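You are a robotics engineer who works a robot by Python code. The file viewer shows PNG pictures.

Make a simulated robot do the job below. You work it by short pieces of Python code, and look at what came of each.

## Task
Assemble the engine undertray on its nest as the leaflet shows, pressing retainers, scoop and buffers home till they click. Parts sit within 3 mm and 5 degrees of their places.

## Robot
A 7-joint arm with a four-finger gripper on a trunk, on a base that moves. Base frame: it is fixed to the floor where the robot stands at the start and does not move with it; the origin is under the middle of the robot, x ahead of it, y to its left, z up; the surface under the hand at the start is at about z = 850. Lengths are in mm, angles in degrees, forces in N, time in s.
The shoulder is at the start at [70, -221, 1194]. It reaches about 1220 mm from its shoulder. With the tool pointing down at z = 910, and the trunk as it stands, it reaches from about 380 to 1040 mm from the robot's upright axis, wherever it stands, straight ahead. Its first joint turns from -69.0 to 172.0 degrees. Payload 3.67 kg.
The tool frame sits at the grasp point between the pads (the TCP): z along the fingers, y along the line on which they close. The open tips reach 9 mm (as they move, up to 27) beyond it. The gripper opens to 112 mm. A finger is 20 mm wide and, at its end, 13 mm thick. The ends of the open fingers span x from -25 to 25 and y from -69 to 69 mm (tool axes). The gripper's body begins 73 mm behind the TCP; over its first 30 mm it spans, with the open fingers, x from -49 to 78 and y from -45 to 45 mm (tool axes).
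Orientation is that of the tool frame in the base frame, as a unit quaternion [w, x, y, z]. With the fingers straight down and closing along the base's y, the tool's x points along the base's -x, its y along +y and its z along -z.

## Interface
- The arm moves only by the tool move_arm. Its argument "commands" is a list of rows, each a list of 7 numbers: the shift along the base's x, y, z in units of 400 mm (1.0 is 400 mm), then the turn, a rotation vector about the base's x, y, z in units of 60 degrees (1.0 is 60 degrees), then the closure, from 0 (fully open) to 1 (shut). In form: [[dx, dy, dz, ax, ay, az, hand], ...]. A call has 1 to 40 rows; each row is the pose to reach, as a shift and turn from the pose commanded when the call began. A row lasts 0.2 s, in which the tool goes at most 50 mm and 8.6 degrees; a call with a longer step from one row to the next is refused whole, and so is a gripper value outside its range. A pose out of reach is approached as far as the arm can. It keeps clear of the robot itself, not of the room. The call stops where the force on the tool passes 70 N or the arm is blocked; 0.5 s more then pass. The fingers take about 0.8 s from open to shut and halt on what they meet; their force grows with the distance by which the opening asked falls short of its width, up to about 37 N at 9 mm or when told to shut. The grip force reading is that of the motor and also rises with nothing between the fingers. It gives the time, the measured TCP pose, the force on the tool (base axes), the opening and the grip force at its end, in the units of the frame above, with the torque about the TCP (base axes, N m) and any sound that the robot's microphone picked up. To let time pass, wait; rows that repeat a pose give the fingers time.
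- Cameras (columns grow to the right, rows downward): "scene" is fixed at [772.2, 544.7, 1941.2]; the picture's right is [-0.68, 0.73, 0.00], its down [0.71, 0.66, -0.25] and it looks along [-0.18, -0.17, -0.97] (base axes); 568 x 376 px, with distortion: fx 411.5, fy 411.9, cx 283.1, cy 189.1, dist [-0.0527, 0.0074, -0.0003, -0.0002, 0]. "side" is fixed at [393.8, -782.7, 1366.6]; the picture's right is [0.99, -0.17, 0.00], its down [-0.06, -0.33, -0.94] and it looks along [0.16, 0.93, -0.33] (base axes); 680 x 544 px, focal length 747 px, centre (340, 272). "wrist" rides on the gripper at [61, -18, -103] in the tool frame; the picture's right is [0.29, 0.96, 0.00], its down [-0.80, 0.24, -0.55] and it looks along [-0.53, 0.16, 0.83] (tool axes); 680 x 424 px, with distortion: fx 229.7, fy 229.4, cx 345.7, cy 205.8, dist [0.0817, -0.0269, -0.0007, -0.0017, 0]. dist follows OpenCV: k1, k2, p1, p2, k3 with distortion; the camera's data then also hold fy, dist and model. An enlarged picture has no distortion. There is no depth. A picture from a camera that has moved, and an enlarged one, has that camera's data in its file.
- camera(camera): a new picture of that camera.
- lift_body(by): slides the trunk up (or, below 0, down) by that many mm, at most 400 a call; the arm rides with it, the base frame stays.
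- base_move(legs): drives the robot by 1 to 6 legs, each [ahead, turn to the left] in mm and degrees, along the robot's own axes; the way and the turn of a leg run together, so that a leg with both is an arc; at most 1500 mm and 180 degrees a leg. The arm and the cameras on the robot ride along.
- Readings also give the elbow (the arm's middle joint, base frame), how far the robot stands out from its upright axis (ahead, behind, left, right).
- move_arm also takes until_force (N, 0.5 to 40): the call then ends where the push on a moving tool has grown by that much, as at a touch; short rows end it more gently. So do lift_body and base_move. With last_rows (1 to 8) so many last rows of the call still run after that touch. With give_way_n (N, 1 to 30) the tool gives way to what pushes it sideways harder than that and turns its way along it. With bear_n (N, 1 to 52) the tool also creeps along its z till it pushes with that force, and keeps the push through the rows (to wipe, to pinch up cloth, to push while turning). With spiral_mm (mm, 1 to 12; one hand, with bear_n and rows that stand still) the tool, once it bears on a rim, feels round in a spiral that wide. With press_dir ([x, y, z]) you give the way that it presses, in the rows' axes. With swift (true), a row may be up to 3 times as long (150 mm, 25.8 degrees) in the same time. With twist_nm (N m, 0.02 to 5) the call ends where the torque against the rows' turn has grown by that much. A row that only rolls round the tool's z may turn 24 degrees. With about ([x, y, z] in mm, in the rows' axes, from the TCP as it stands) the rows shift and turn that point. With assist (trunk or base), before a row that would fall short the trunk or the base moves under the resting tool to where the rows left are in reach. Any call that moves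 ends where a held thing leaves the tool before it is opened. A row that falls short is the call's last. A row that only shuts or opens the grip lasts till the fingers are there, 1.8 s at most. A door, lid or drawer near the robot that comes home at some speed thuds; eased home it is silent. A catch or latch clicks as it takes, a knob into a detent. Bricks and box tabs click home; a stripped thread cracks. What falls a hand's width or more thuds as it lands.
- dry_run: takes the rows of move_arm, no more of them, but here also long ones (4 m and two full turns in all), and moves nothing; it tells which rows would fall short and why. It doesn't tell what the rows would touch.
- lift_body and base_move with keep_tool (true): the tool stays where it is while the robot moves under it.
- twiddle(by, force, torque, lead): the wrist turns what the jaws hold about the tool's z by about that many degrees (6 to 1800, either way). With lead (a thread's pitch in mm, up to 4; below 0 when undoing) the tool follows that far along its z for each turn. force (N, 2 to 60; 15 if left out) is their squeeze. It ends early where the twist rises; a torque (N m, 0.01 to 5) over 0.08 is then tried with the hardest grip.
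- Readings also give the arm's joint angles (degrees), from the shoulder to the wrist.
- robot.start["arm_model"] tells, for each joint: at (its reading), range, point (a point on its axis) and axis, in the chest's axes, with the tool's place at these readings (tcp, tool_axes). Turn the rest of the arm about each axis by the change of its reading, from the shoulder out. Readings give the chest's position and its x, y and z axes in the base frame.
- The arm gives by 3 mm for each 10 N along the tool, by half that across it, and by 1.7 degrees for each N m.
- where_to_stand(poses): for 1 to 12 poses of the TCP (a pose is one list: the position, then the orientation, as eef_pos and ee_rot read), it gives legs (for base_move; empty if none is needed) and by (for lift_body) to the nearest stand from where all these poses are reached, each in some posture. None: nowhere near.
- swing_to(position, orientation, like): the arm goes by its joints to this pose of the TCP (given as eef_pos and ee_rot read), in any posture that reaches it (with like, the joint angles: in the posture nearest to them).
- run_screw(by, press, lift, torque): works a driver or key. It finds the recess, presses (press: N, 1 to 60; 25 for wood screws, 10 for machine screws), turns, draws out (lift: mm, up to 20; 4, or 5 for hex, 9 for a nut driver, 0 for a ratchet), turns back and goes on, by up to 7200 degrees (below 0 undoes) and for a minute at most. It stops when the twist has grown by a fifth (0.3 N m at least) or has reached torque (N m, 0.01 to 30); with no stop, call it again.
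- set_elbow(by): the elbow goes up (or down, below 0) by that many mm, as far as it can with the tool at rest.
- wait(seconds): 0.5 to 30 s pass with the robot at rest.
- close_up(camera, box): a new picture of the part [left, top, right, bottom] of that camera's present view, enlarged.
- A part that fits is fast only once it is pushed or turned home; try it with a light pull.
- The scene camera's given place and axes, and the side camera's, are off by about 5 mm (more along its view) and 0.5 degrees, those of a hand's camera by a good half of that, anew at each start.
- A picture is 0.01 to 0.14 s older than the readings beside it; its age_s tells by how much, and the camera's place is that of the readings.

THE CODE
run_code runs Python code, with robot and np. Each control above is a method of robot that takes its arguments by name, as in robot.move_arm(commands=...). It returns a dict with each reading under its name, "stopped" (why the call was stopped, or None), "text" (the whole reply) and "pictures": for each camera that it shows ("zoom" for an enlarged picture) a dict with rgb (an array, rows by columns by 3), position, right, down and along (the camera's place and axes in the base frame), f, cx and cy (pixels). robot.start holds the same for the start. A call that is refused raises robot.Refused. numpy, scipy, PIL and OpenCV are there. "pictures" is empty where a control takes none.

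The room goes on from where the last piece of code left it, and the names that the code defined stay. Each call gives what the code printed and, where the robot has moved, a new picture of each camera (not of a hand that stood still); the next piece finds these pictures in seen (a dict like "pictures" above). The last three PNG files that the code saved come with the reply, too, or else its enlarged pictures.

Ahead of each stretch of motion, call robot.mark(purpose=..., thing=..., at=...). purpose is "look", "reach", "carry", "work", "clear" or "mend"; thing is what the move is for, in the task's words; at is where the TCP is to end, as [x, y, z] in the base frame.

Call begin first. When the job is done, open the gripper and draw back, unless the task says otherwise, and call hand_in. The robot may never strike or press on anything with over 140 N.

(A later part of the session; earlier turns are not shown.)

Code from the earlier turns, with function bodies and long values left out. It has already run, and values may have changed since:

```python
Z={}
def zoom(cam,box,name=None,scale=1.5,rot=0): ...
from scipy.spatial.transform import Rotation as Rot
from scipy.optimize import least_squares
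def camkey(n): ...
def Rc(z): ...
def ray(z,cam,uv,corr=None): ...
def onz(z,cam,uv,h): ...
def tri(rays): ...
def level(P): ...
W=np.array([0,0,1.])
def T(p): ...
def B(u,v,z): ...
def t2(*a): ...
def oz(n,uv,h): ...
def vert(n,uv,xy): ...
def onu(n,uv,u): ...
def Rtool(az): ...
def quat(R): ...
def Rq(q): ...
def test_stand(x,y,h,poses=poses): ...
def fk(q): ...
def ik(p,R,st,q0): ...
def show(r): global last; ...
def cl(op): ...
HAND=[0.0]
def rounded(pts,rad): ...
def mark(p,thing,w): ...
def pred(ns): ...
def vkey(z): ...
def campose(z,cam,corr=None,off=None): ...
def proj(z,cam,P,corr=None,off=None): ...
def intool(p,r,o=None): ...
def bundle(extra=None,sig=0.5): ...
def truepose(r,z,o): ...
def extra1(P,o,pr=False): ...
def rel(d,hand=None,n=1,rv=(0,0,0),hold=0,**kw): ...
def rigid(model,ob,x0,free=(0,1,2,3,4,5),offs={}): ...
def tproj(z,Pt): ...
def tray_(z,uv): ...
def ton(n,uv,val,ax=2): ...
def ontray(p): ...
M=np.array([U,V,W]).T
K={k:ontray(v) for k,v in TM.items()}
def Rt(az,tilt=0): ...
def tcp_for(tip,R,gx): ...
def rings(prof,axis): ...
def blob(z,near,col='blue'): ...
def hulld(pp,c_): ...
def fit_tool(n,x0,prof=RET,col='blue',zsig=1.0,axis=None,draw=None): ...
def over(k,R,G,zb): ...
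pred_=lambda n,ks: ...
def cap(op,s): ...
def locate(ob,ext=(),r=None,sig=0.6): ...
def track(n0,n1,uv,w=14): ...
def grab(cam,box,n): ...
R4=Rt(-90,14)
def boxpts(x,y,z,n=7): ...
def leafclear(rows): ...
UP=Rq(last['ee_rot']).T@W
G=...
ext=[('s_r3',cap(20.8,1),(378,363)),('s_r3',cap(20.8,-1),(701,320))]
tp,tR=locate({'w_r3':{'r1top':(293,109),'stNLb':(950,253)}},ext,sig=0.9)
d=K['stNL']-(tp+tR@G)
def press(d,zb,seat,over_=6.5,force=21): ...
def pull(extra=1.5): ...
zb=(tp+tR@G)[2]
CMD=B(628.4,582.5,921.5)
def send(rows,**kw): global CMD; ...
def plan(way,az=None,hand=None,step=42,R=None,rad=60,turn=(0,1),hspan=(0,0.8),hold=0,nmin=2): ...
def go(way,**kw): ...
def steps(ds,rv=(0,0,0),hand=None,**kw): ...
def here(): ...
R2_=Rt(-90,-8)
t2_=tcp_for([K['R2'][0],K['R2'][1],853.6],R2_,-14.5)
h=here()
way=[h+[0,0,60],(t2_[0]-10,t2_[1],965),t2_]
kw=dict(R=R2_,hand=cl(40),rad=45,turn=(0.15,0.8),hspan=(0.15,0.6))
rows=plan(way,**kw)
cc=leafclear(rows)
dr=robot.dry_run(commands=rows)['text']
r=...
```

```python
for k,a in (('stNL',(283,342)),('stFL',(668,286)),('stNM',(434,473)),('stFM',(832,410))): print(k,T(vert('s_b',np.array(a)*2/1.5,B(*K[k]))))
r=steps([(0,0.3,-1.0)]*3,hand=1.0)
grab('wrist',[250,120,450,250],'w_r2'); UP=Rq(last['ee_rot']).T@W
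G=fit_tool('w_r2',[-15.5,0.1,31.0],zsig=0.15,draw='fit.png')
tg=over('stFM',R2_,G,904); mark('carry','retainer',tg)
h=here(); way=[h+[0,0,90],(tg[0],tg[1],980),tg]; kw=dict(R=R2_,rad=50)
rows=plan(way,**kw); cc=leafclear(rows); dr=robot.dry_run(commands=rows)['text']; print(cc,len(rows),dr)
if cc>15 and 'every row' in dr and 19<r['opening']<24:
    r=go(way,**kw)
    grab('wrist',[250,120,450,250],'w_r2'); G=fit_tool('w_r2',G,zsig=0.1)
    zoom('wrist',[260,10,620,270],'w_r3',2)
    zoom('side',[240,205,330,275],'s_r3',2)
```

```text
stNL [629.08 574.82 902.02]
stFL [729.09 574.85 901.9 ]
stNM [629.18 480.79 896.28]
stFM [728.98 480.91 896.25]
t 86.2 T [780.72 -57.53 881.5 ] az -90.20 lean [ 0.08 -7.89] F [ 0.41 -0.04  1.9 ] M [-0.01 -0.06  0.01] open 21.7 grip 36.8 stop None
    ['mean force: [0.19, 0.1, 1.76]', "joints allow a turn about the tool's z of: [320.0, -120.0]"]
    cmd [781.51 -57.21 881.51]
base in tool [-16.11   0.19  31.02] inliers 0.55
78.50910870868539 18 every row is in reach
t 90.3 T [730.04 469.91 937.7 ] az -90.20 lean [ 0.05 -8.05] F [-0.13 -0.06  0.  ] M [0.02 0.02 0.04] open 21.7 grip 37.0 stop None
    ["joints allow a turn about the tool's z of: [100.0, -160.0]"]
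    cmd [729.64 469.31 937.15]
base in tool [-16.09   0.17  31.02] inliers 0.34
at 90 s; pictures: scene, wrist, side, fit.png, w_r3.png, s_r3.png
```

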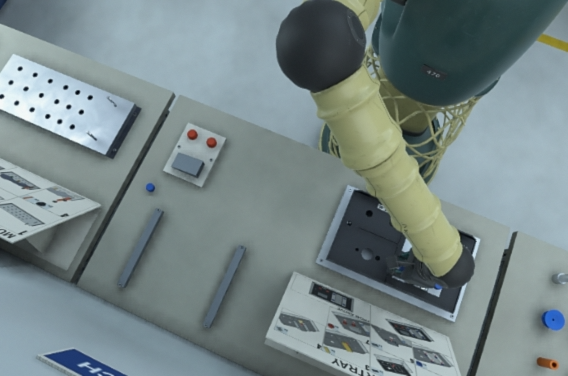

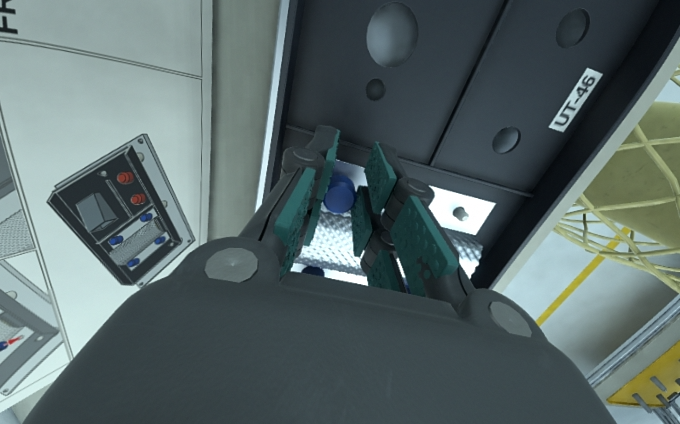

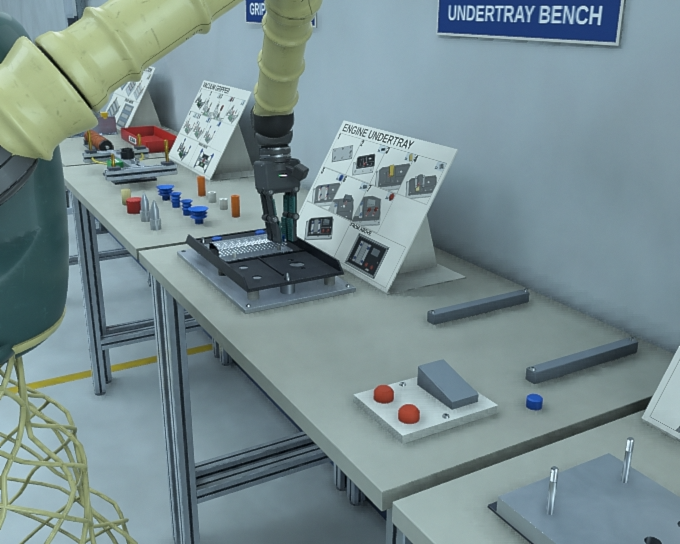

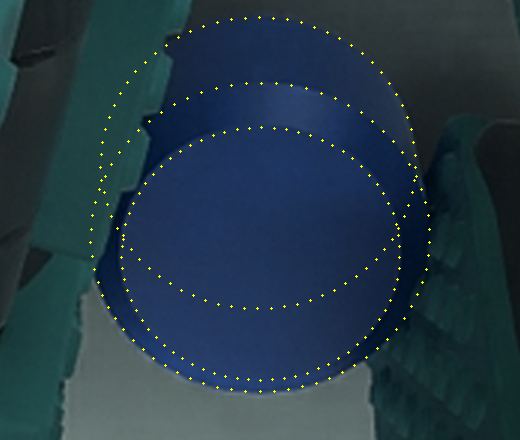

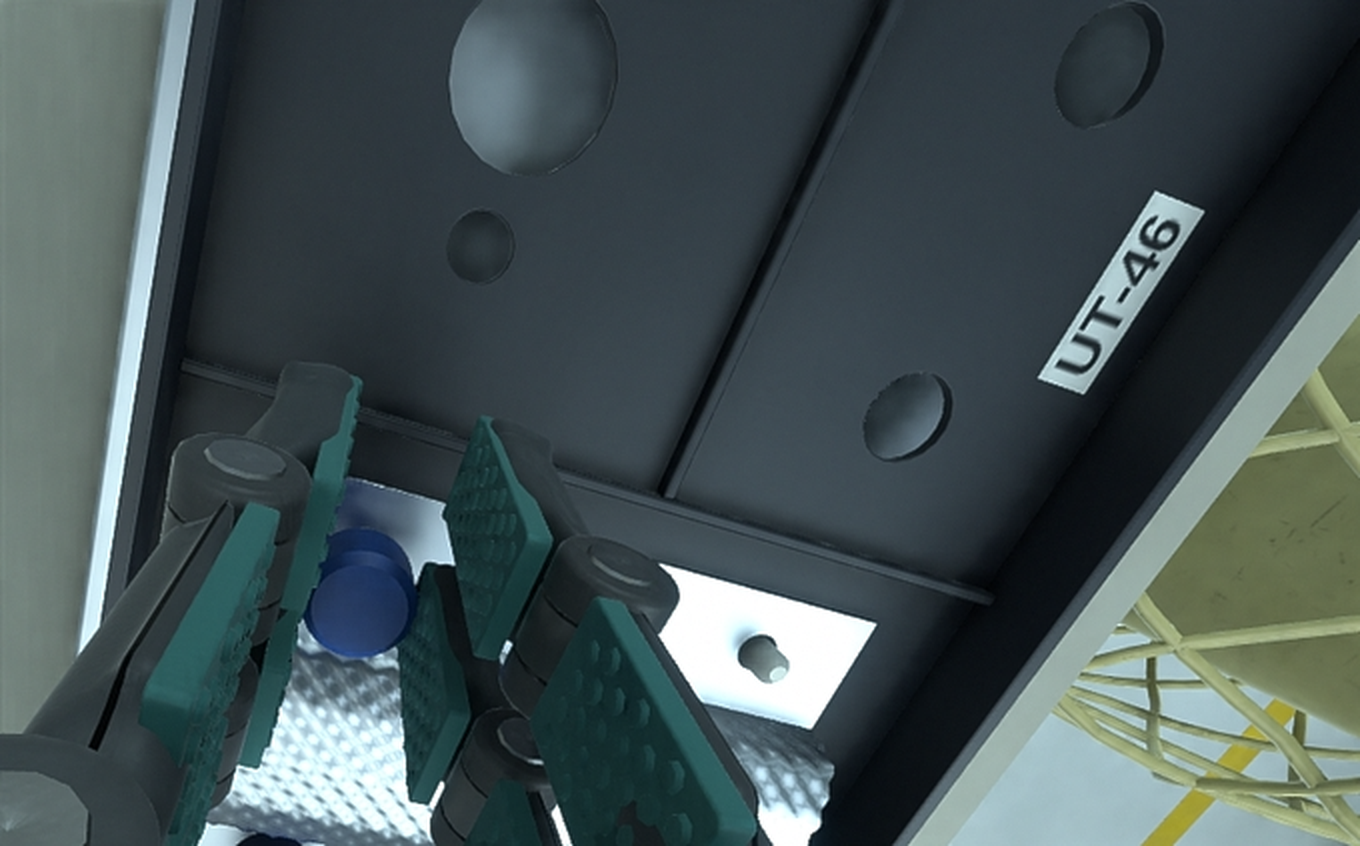

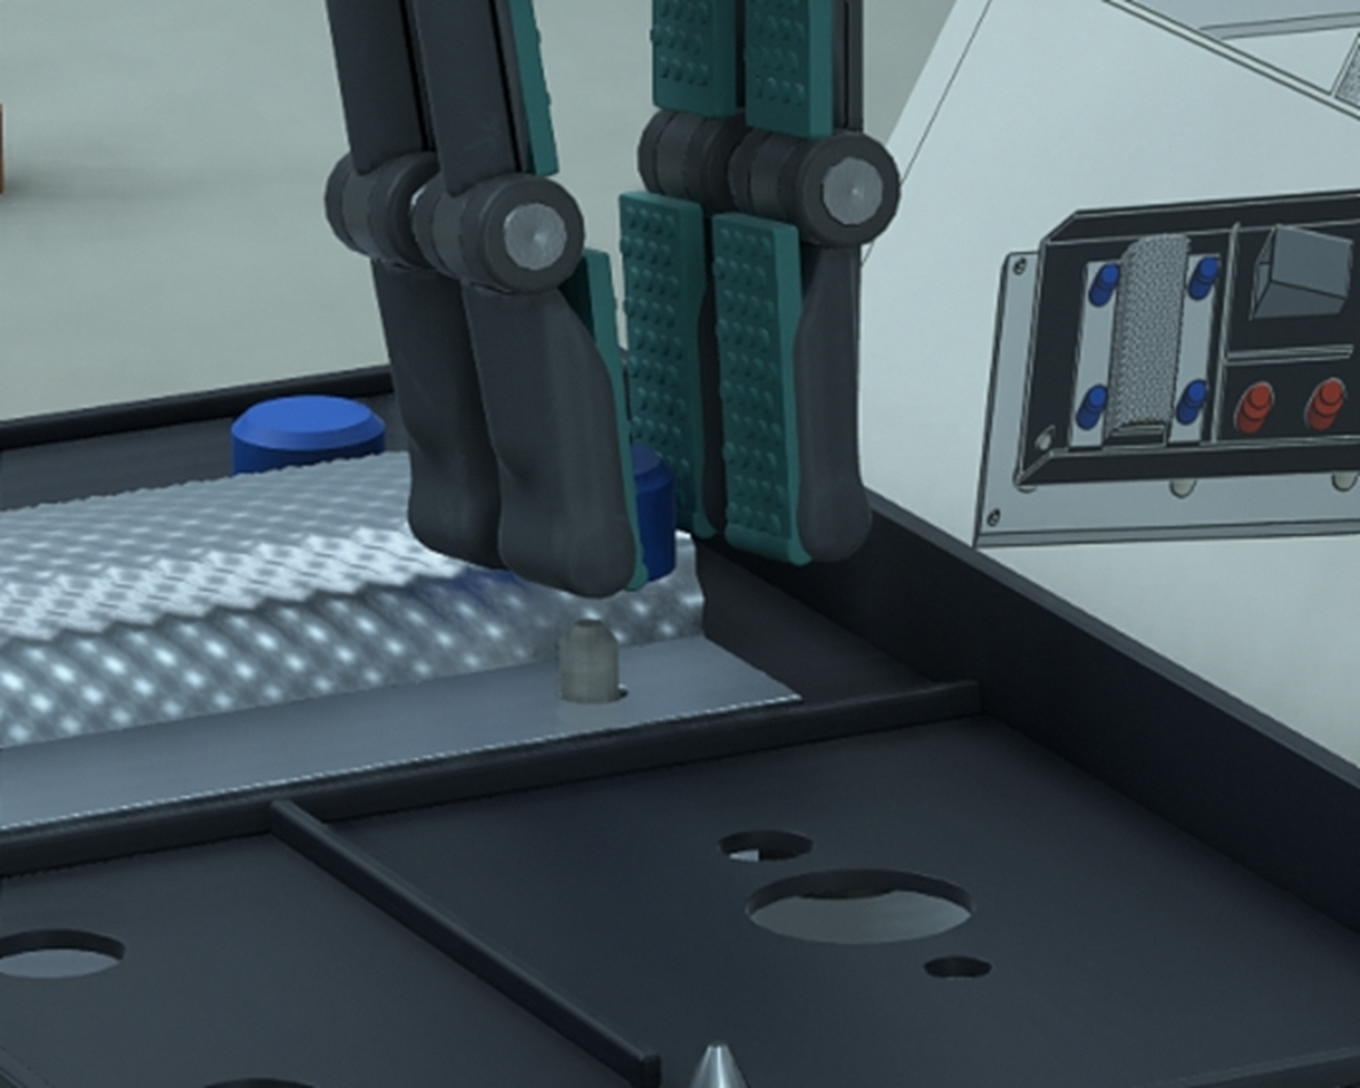

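```python
ext=[('s_r3',cap(21,1),(534,237)),('s_r3',cap(21,-1),(852,191))]
tp,tR=locate({'w_r3':{'scM':(480,246),'bhL':(907,417),'bhR':(1109,67),'stNM':(778,673)}},ext,sig=0.8)
d=K['stFM']-(tp+tR@G); dc=K['stFM']-(here()+tR@G); print(d,dc)
d=(d+dc)/2-[0.3,0,0]; zb=(tp+tR@G)[2]
mark('work','retainer',over('stFM',R2_,G,886.3))
if np.abs(d[:2]).max()<2.5:
    r=press(d,zb,886.0,over_=7)
    if 'snap' in r['text'] or 'click' in r['text']: r=pull()
zoom('side',[240,205,330,275],'s_b',1)
```

```text
tool [730.29 469.57 936.97] d [ 0.08  0.12 -1.26 -0.12  0.    0.05] az -90.11 lean [ 0.06 -8.15] res [-0.4 -0.2  0.1  0.3  0.3 -0.7 -0.7  1.  -0.3 -0.5  0.8 -0.1]
[-0.85 -0.33 -7.5 ] [-0.2  -0.07 -7.68]
t 92.6 T [728.21 468.98 919.1 ] az -90.04 lean [ 0.09 -7.89] F [-0.29 -2.55 18.9 ] M [0.08 0.05 0.06] open 21.7 grip 37.2 stop None
    ["joints allow a turn about the tool's z of: [100.0, -160.0]", 'heard: snap']
    cmd [728.82 469.11 912.18]
t 93.9 T [729.31 468.47 920.1 ] az -90.20 lean [ 0.05 -8.05] F [ 0.48 -1.02 -2.7 ] M [-0.03 -0.04 -0.02] open 21.7 grip 37.1 stop None
    ['mean force: [-0.08, -0.02, -2.43]', "joints allow a turn about the tool's z of: [100.0, -160.0]"]
    cmd [728.82 469.11 921.05]
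at 94 s; pictures: scene, wrist, side, s_b.png
```

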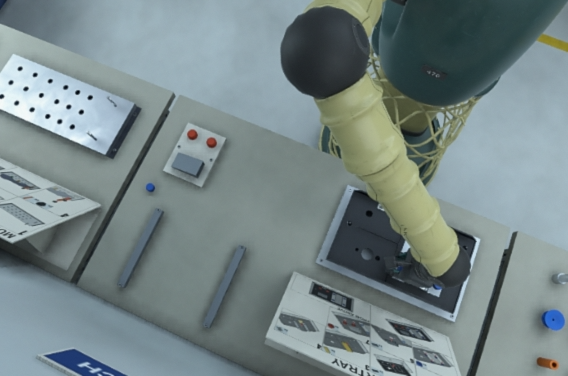

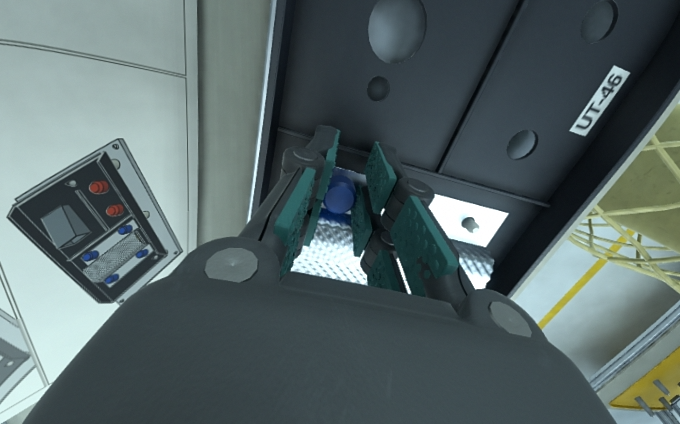

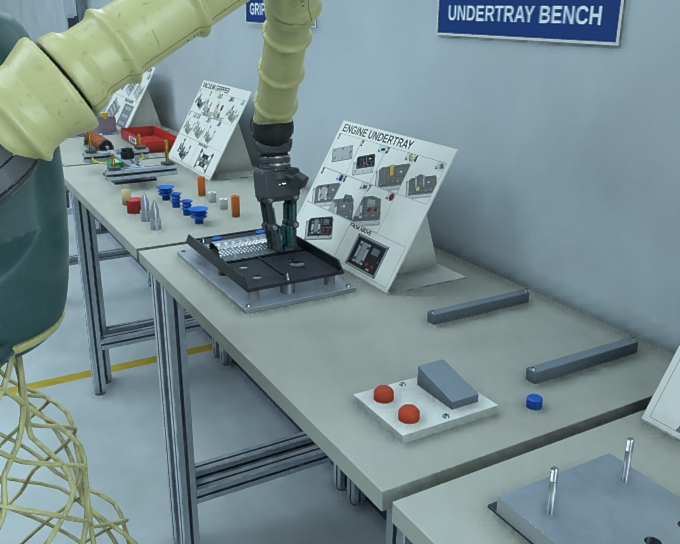

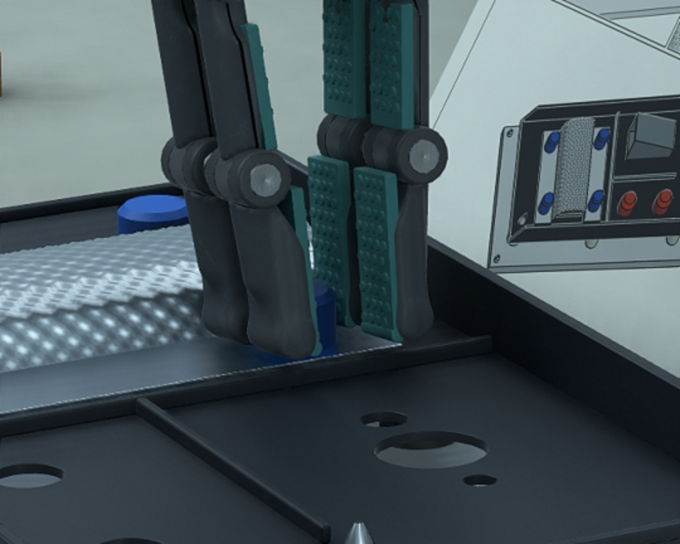

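```python
print('neighbour leaflet foot',T(oz('s_tray',(1265,1028),853)),T(oz('c_tray',(155,65),853)))
mark('clear','retainer',(729,469,980))
r=steps([(0,0,-1.0)]*2,hand=cl(34))
t1_=tcp_for([K['R1'][0],K['R1'][1],853.2],R2_,-14.5)
mark('reach','retainer',t1_)
h=here(); way=[h+[0,0,60],(t1_[0]-3,t1_[1],965),t1_]; kw=dict(R=R2_,hand=cl(40),rad=45,turn=(0.15,0.8),hspan=(0.15,0.6))
rows=plan(way,**kw); cc=leafclear(rows); dr=robot.dry_run(commands=rows)['text']; print(cc,len(rows),dr)
nb=T(oz('s_tray',(1265,1028),853))
if cc>15 and 'every row' in dr and (nb[0]>815 or nb[1]<-335):
    r=go(way,**kw)
    zoom('wrist',[250,120,450,250],'w_r2',1)
    up=Rq(last['ee_rot']).T@W; g0=np.array([-14.5,0,26.8])-4.0*up
    g=fit_tool('w_r2',g0); dg=M.T@Rq(last['ee_rot'])@(g-g0); print(dg)
```

```text
neighbour leaflet foot [ 886.22 -312.11  853.  ] [ 883.57 -315.54  853.  ]
t 94.6 T [728.62 469.79 919.9 ] az -90.20 lean [ 0.05 -8.05] F [-0.03  0.22  1.  ] M [-0.01  0.01  0.01] open 33.6 grip 0.1 stop None
    ["joints allow a turn about the tool's z of: [100.0, -160.0]"]
    cmd [728.77 469.28 920.01]
72.5592271081561 22 every row is in reach
t 99.5 T [ 785.27 -224.08  881.  ] az -89.94 lean [-0.06 -8.28] F [0.26 0.12 1.1 ] M [-0.   -0.01 -0.02] open 39.5 grip 0.1 stop None
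    ["joints allow a turn about the tool's z of: [340.0, -100.0]"]
    cmd [ 785.8  -224.5   881.57]
base in tool [-15.34   1.03  30.98] inliers 0.80
[-1.03  0.22 -0.26]
at 99 s; pictures: scene, wrist, side, w_r2.png
```

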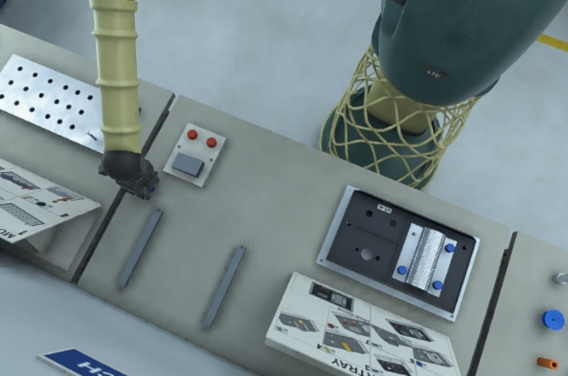

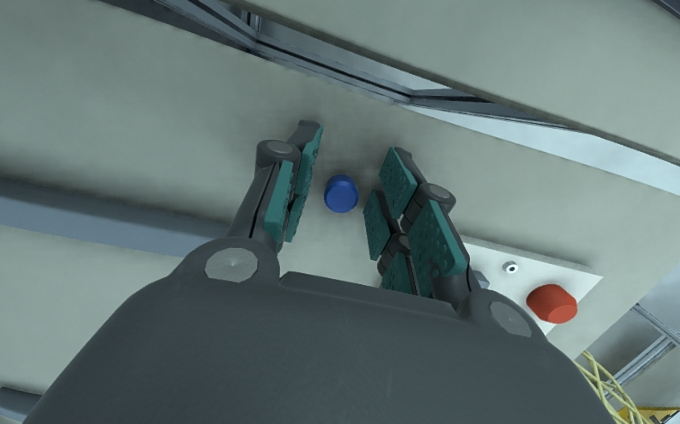

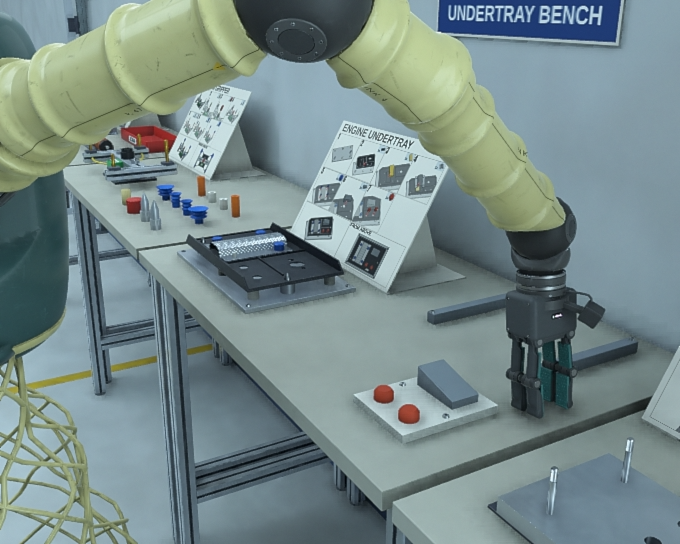

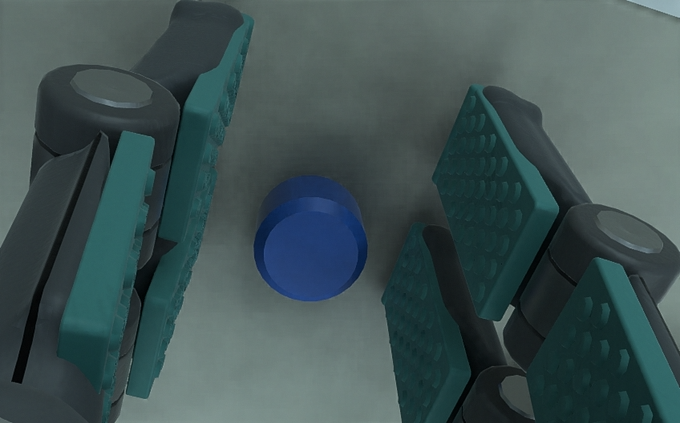

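```python
r=steps([(-0.7,0,0)]*3,hand=1.0)
grab('wrist',[250,120,450,250],'w_r2'); UP=Rq(last['ee_rot']).T@W
G=fit_tool('w_r2',[-15.3,0.1,30.9],zsig=0.15)
tg=over('stNM',R2_,G,904); mark('carry','retainer',tg)
h=here(); way=[h+[0,0,100],(tg[0],tg[1],980),tg]; kw=dict(R=R2_,rad=50)
rows=plan(way,**kw); cc=leafclear(rows); dr=robot.dry_run(commands=rows)['text']; print(cc,len(rows),dr)
if cc>15 and 'every row' in dr and 19<r['opening']<24:
    r=go(way,**kw)
    grab('wrist',[250,120,450,250],'w_r2'); G=fit_tool('w_r2',G,zsig=0.1)
    zoom('wrist',[130,0,490,240],'w_r3',2)
    zoom('side',[195,210,285,280],'s_r3',2)
```

```text
t 100.9 T [ 784.9  -223.63  880.9 ] az -89.85 lean [ 0.04 -8.22] F [-0.69  0.14  0.  ] M [ 0.04 -0.01 -0.02] open 21.5 grip 36.9 stop None
    ['mean force: [0.36, 0.06, -0.12]', "joints allow a turn about the tool's z of: [340.0, -100.0]"]
    cmd [ 785.05 -224.28  881.4 ]
base in tool [-15.32   0.35  30.87] inliers 0.57
135.74575500989505 23 every row is in reach
t 105.9 T [629.25 470.96 938.  ] az -89.86 lean [-0.25 -7.99] F [ 0.15 -0.48 -0.6 ] M [-0.04 -0.03 -0.01] open 21.5 grip 37.4 stop None
    ["joints allow a turn about the tool's z of: [80.0, -180.0]"]
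    cmd [629.57 470.13 937.03]
base in tool [-15.29   0.3   30.86] inliers 0.49
at 106 s; pictures: scene, wrist, side, w_r3.png, s_r3.png
```

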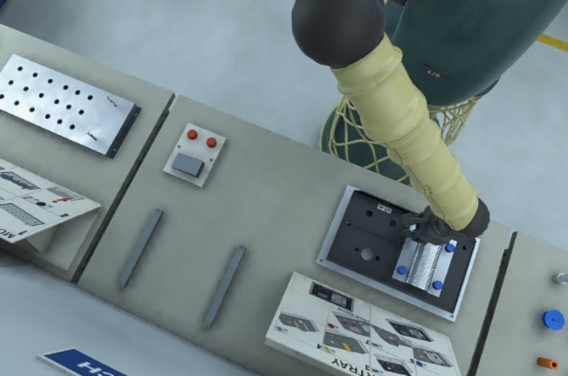

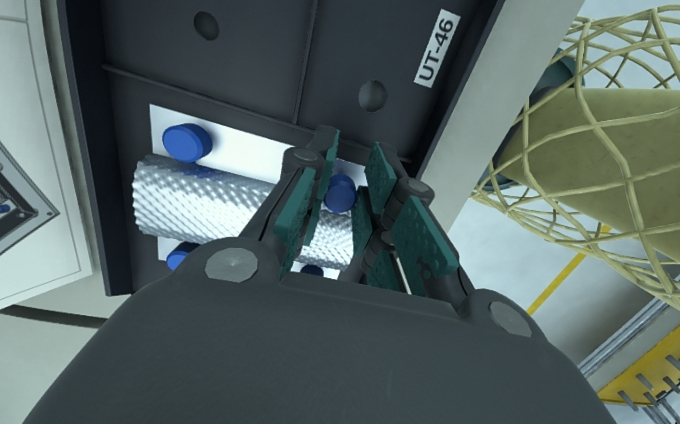

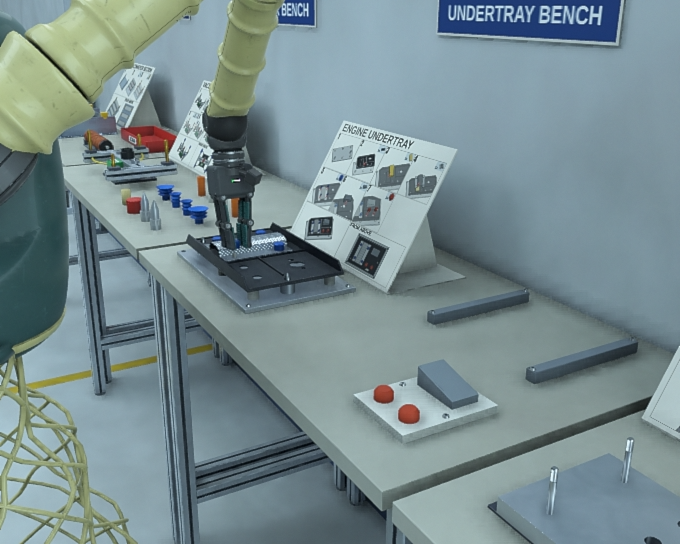

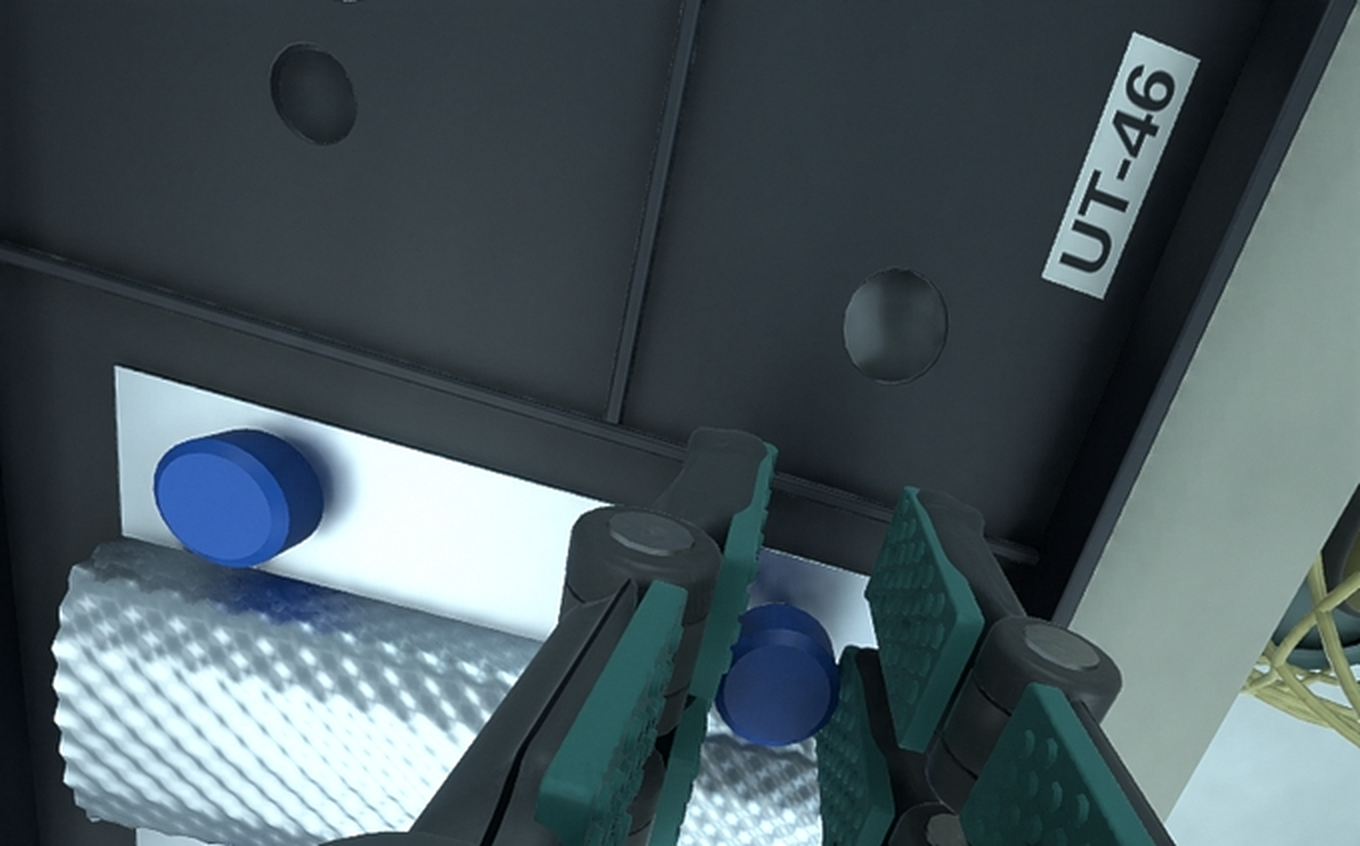

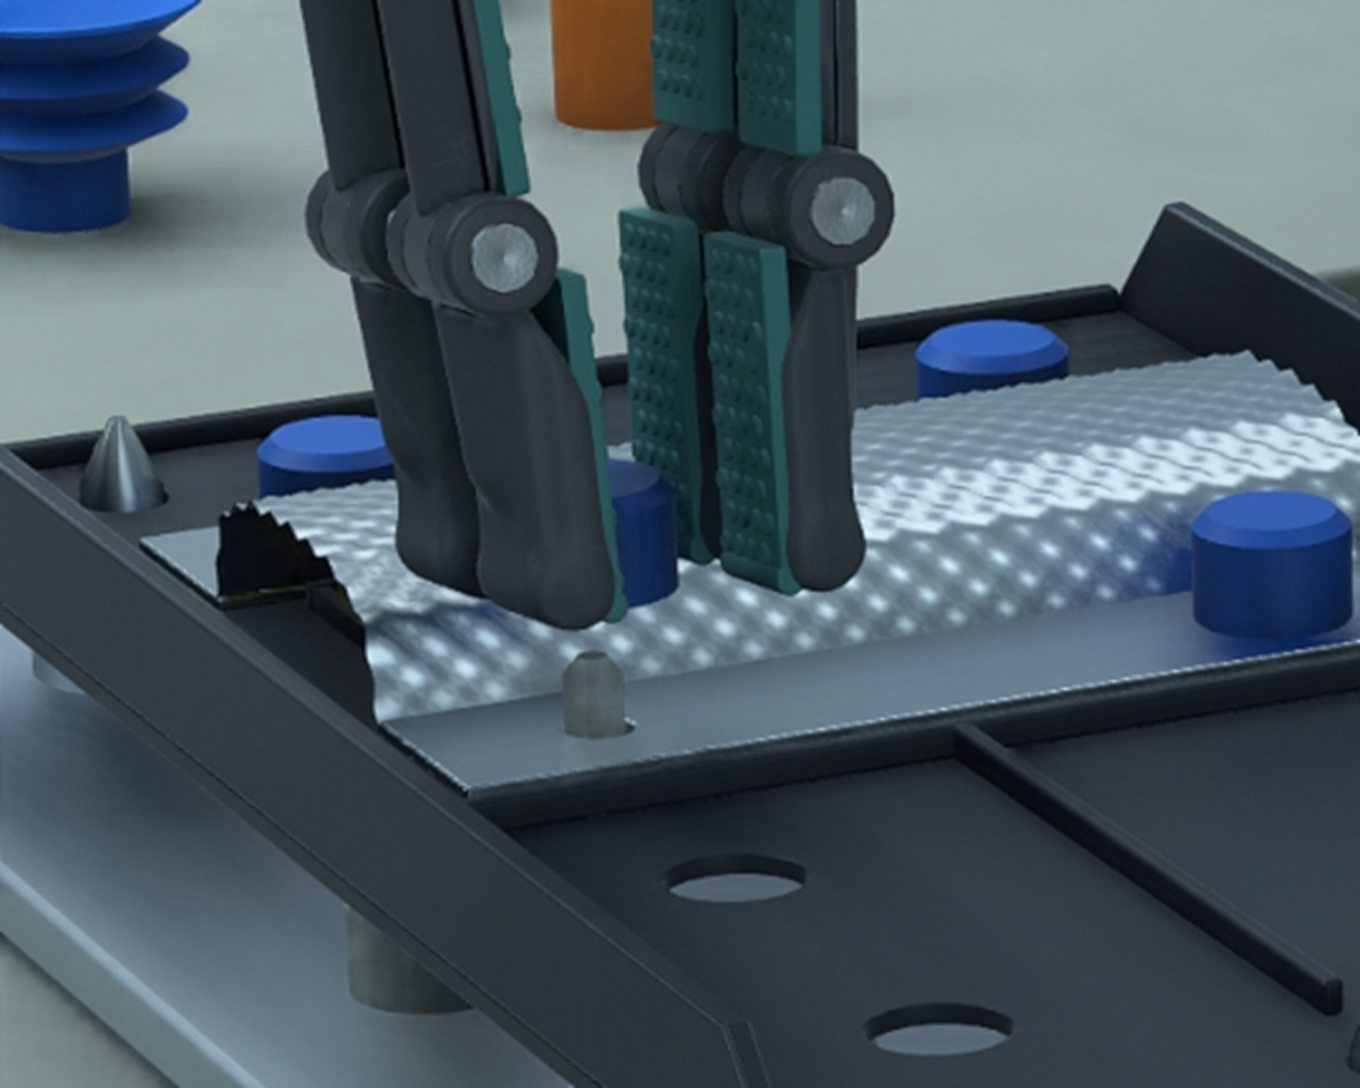

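```python
print('third top',T(vert('s_r3',(1271,507),B(*K['stFM']))))
K['r3top']=np.r_[K['stFM'][:2],901.9]
ext=[('s_r3',cap(21,1),(503,258)),('s_r3',cap(21,-1),(842,211))]
tp,tR=locate({'w_r3':{'scM':(314,95),'bhL':(895,327),'r3top':(216,503)}},ext,sig=0.8)
d=K['stNM']-(tp+tR@G); dc=K['stNM']-(here()+tR@G); print(d,dc)
d=(d+dc)/2-[0.2,0,0]; zb=(tp+tR@G)[2]
mark('work','retainer',over('stNM',R2_,G,886.3))
if np.abs(d[:2]).max()<2.5:
    r=press(d,zb,886.0,over_=7)
    if 'snap' in r['text'] or 'click' in r['text']: r=pull()
print('scoop top',[T(t2(('s_holder',a),('c_parts',b))) for a,b in [((620,280),(422,323)),((836,219),(377,420)),((1136,516),(211,363)),((912,584),(258,267))]])
print('scoop base',[T(oz('s_holder',a,861.6)) for a in [(614,435),(911,647),(1132,577)]],[T(oz('c_parts',a,861.6)) for a in [(434,344),(389,440)]])
print({k:K[k] for k in ['B1','B2','hcFL','hcNL','hcNR','scB','scM','scS','bhL','bhR','pinR']})
```

```text
third top [729.64 480.6  902.04]
tool [630.13 470.09 937.24] d [ 0.18  0.1  -0.23  0.02 -0.24  0.1 ] az -89.83 lean [ 0.05 -7.91] res [-0.3 -0.8  0.6  0.3 -0.4  2.1 -0.4 -0.1  0.3 -0.7]
[-0.49 -0.24 -8.04] [ 0.07 -0.28 -7.83]
t 108.4 T [628.82 471.23 917.7 ] az -89.87 lean [-0.1  -7.61] F [-2.48  0.79 16.8 ] M [0.11 0.1  0.  ] open 21.5 grip 36.2 stop None
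    ["joints allow a turn about the tool's z of: [80.0, -180.0]", 'heard: snap']
    cmd [629.16 469.87 911.47]
t 109.7 T [629.76 472.37 919.3 ] az -89.94 lean [ 0.03 -7.8 ] F [-0.1   2.06 -1.7 ] M [ 0.05 -0.08 -0.05] open 21.5 grip 37.1 stop None
    ['mean force: [-0.77, 1.14, -1.78]', "joints allow a turn about the tool's z of: [80.0, -180.0]"]
    cmd [629.16 469.87 919.52]
scoop top [array([ 666.88, -104.88,  891.21]), array([ 711.36, -103.64,  891.24]), array([ 712.67, -182.97,  872.9 ]), array([ 667.62, -183.94,  873.45])]
scoop base [array([ 668.21, -103.68,  861.6 ]), array([ 668.71, -183.16,  861.6 ]), array([ 713.33, -182.73,  861.6 ])] [array([ 666.28, -105.93,  861.6 ]), array([ 710.97, -104.53,  861.6 ])]
{'B1': array([ 605.18, -173.7 ,  877.35]), 'B2': array([ 605.27, -113.56,  877.3 ]), 'hcFL': array([729.81, -83.89, 862.44]), 'hcNL': array([575.04, -84.22, 861.05]), 'hcNR': array([ 575.42, -203.93,  861.35]), 'scB': array([724.34, 387.64, 884.52]), 'scM': array([724.33, 415.64, 884.5 ]), 'scS': array([724.35, 359.64, 884.53]), 'bhL': array([624.33, 420.62, 884.55]), 'bhR': array([624.35, 355.62, 884.57]), 'pinR': array([669.23, 317.27, 896.52])}
at 110 s; pictures: scene, wrist, side
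```

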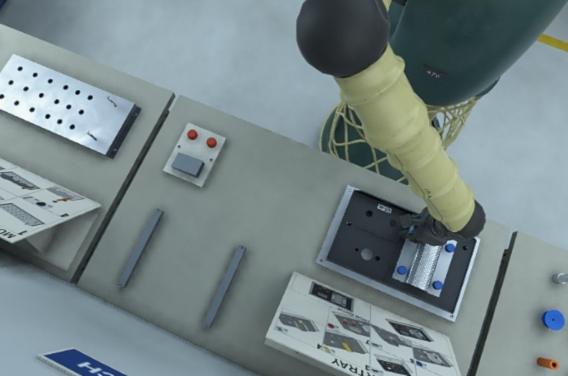

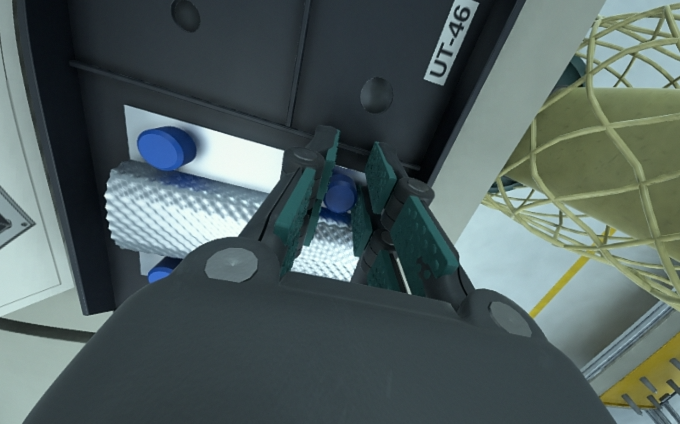

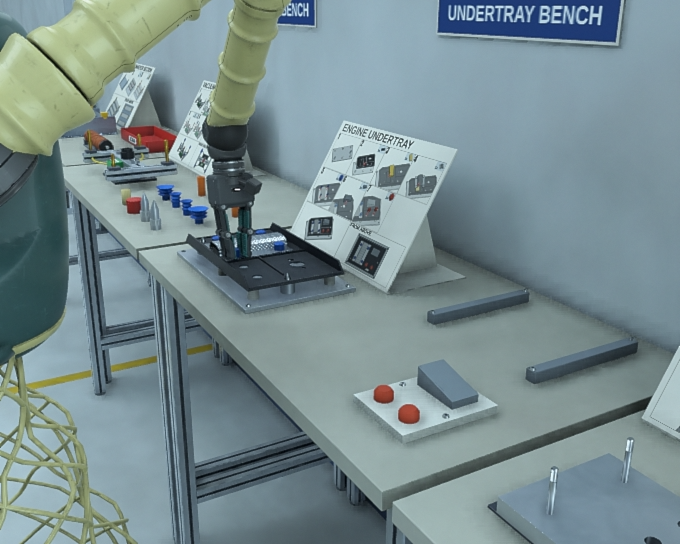

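```python
mark('clear','retainer',(629,470,980))
r=steps([(0,0,-0.8)]*2,hand=cl(34))
ts=np.array([689.4,-143.85,891.0]); mark('reach','scoop',ts)
h=here(); way=[h+[0,0,60],(ts[0],ts[1],975),ts]; kw=dict(R=Rt(-89.4,0),hand=cl(62),rad=42,turn=(0.15,0.8),hspan=(0.15,0.6))
rows=plan(way,**kw); dr=robot.dry_run(commands=rows)['text']; print(len(rows),dr)
if 'every row' in dr:
    r=go(way,**kw)
    zoom('wrist',[220,30,580,270],'w_s1',2)
```

```text
t 111.4 T [628.96 468.09 918.7 ] az -89.94 lean [ 0.03 -7.8 ] F [ 0.06 -0.13  0.2 ] M [-0.01 -0.02 -0.01] open 34.7 grip 0.1 stop None
    ["joints allow a turn about the tool's z of: [80.0, -180.0]"]
    cmd [629.11 469.43 918.72]
20 every row is in reach
t 115.9 T [ 690.64 -143.03  891.4 ] az -89.59 lean [-0.32  0.05] F [-0.06  0.13 -0.2 ] M [-0.02 -0.    0.01] open 63.3 grip 0.1 stop None
    ["joints allow a turn about the tool's z of: [350.0, -110.0]"]
    cmd [ 689.71 -143.65  891.1 ]
at 116 s; pictures: scene, wrist, side, w_s1.png
```

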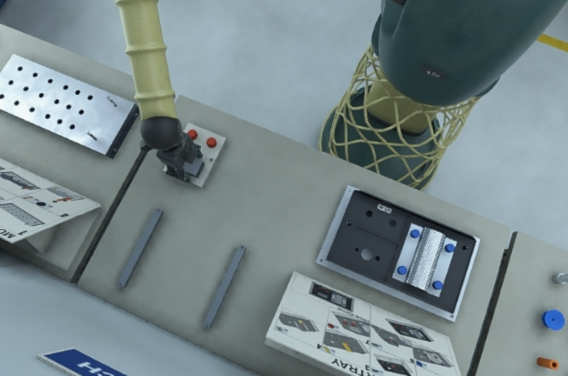

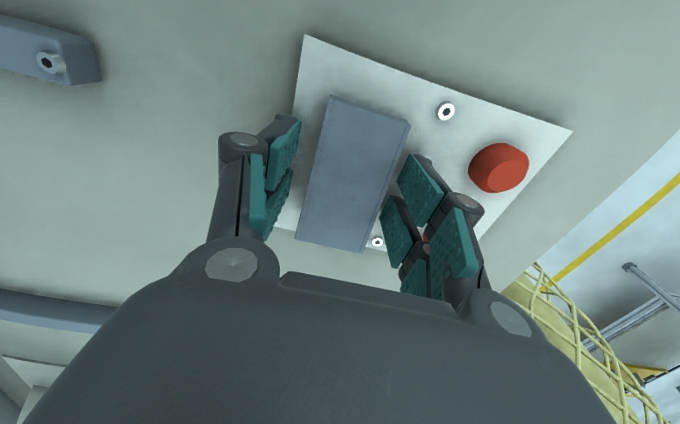

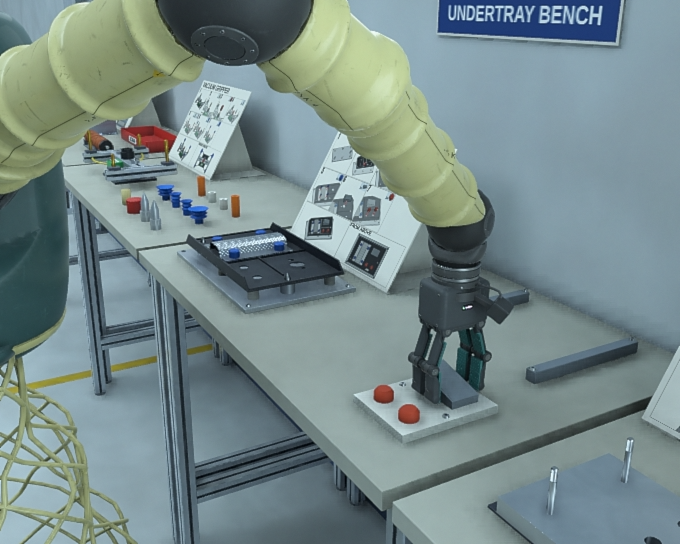

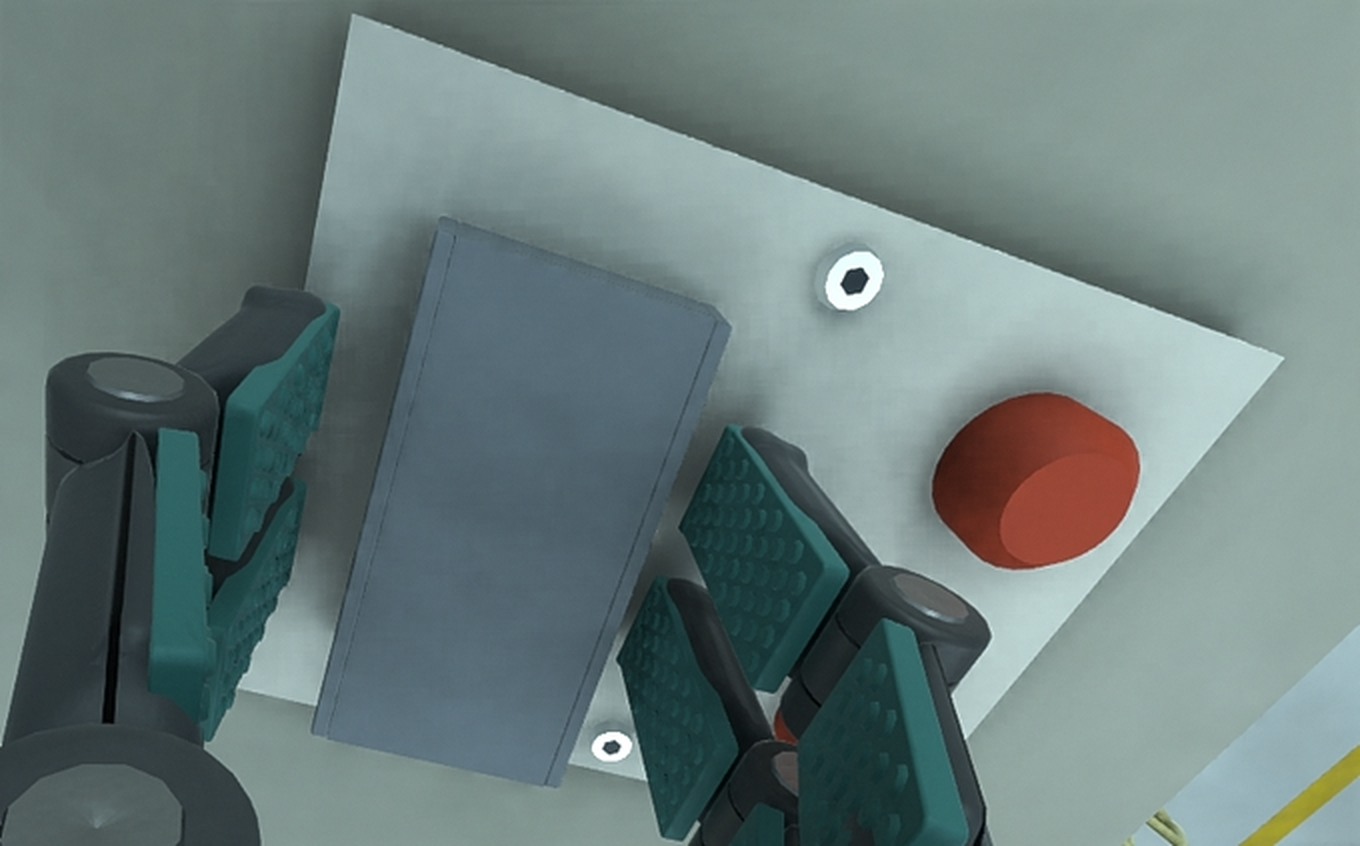

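```python
SCM={'ltf':(40,-22.5,-11.7),'ltn':(40,22.5,-11.7),'htn':(-40,22.5,-30),'htf':(-40,-22.5,-30),'lbf':(40,-22.5,0),'lbn':(40,22.5,0)}
def fit_rigid_tool(n,model,ob,x0,pr=(5,5,.6,.3,.3,3)):
    x0=np.array(x0,float)
    def f(x):
        R=Rot.from_rotvec(np.radians(x[3:])).as_matrix()
        return np.concatenate([(tproj(Z[n],x[:3]+R@np.array(model[k]))-np.array(uv)/2)/0.7 for k,uv in ob.items()]+[(x-x0)/pr])
    s=least_squares(f,x0,loss='soft_l1'); print('in tool',s.x,'res',(s.fun[:-6]*.7).round(1)); return s.x
tp,tR=locate({'w_s1':{'hbR':(854,281),'hbL':(611,747),'hcFR':(352,14),'hcNR':(1285,358),'B1':(1069,509)}},sig=0.9)
gs=fit_rigid_tool('w_s1',SCM,{'ltf':(437,228),'ltn':(732,326),'htn':(559,786),'htf':(312,734),'lbf':(441,215),'lbn':(715,306)},[0,0,tp[2]-861.6,0,0,0])
print('scoop',tp+tR@gs[:3])
r=steps([(-gs[1]*0.8,0,0)]*3,rv=(0,0,-gs[5]*0.7),hand=cl(33))
G=np.array([gs[0],0.15,gs[2]]); Rs=Rt(-90,0)
tg=over('scB',Rs,G,903); mark('carry','scoop',tg)
h=here(); way=[h+[0,0,100],(tg[0],tg[1],985),tg]; kw=dict(R=Rs,rad=45,turn=(0.15,0.8))
rows=plan(way,**kw); cc=leafclear(rows); dr=robot.dry_run(commands=rows)['text']; print(cc,len(rows),dr)
if cc>15 and 'every row' in dr and 41<r['opening']<47:
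    r=go(way,**kw)
    zoom('wrist',[220,0,620,270],'w_s2',2)
    zoom('side',[255,220,345,290],'s_s2',2)
```

```text
tool [ 691.28 -144.13  891.53] d [ 0.05 -0.35 -0.65  0.01 -0.11 -0.12] az -89.66 lean [-0.14  0.11] res [ 1.2 -0.3  0.3  0.3  0.2 -0.3 -0.2 -1.1 -2.8  1.5]
in tool [-0.38  1.65 31.25  0.14 -0.01  0.29] res [-0.3  0.3  0.3 -0.1  0.2  0.8 -0.3 -0.5  0.  -0.1  0.1 -0.1]
scoop [ 689.55 -143.69  860.29]
t 117.1 T [ 687.05 -143.54  890.6 ] az -89.59 lean [-0.32  0.05] F [ 0.66 -0.24  0.6 ] M [-0.02  0.01 -0.01] open 44.9 grip 36.7 stop None
    ['mean force: [0.28, -0.22, 0.22]', "joints allow a turn about the tool's z of: [350.0, -110.0]"]
    cmd [ 688.06 -143.62  890.98]
85.68952353490008 18 every row is in reach
t 121.2 T [724.81 388.08 935.2 ] az -90.00 lean [ 0.07 -0.09] F [-0.97  0.25 -1.  ] M [-0.02 -0.02  0.01] open 44.9 grip 37.0 stop None
    ["joints allow a turn about the tool's z of: [160.0, -160.0]"]
    cmd [724.57 387.47 934.49]
at 121 s; pictures: scene, wrist, side, w_s2.png, s_s2.png
```

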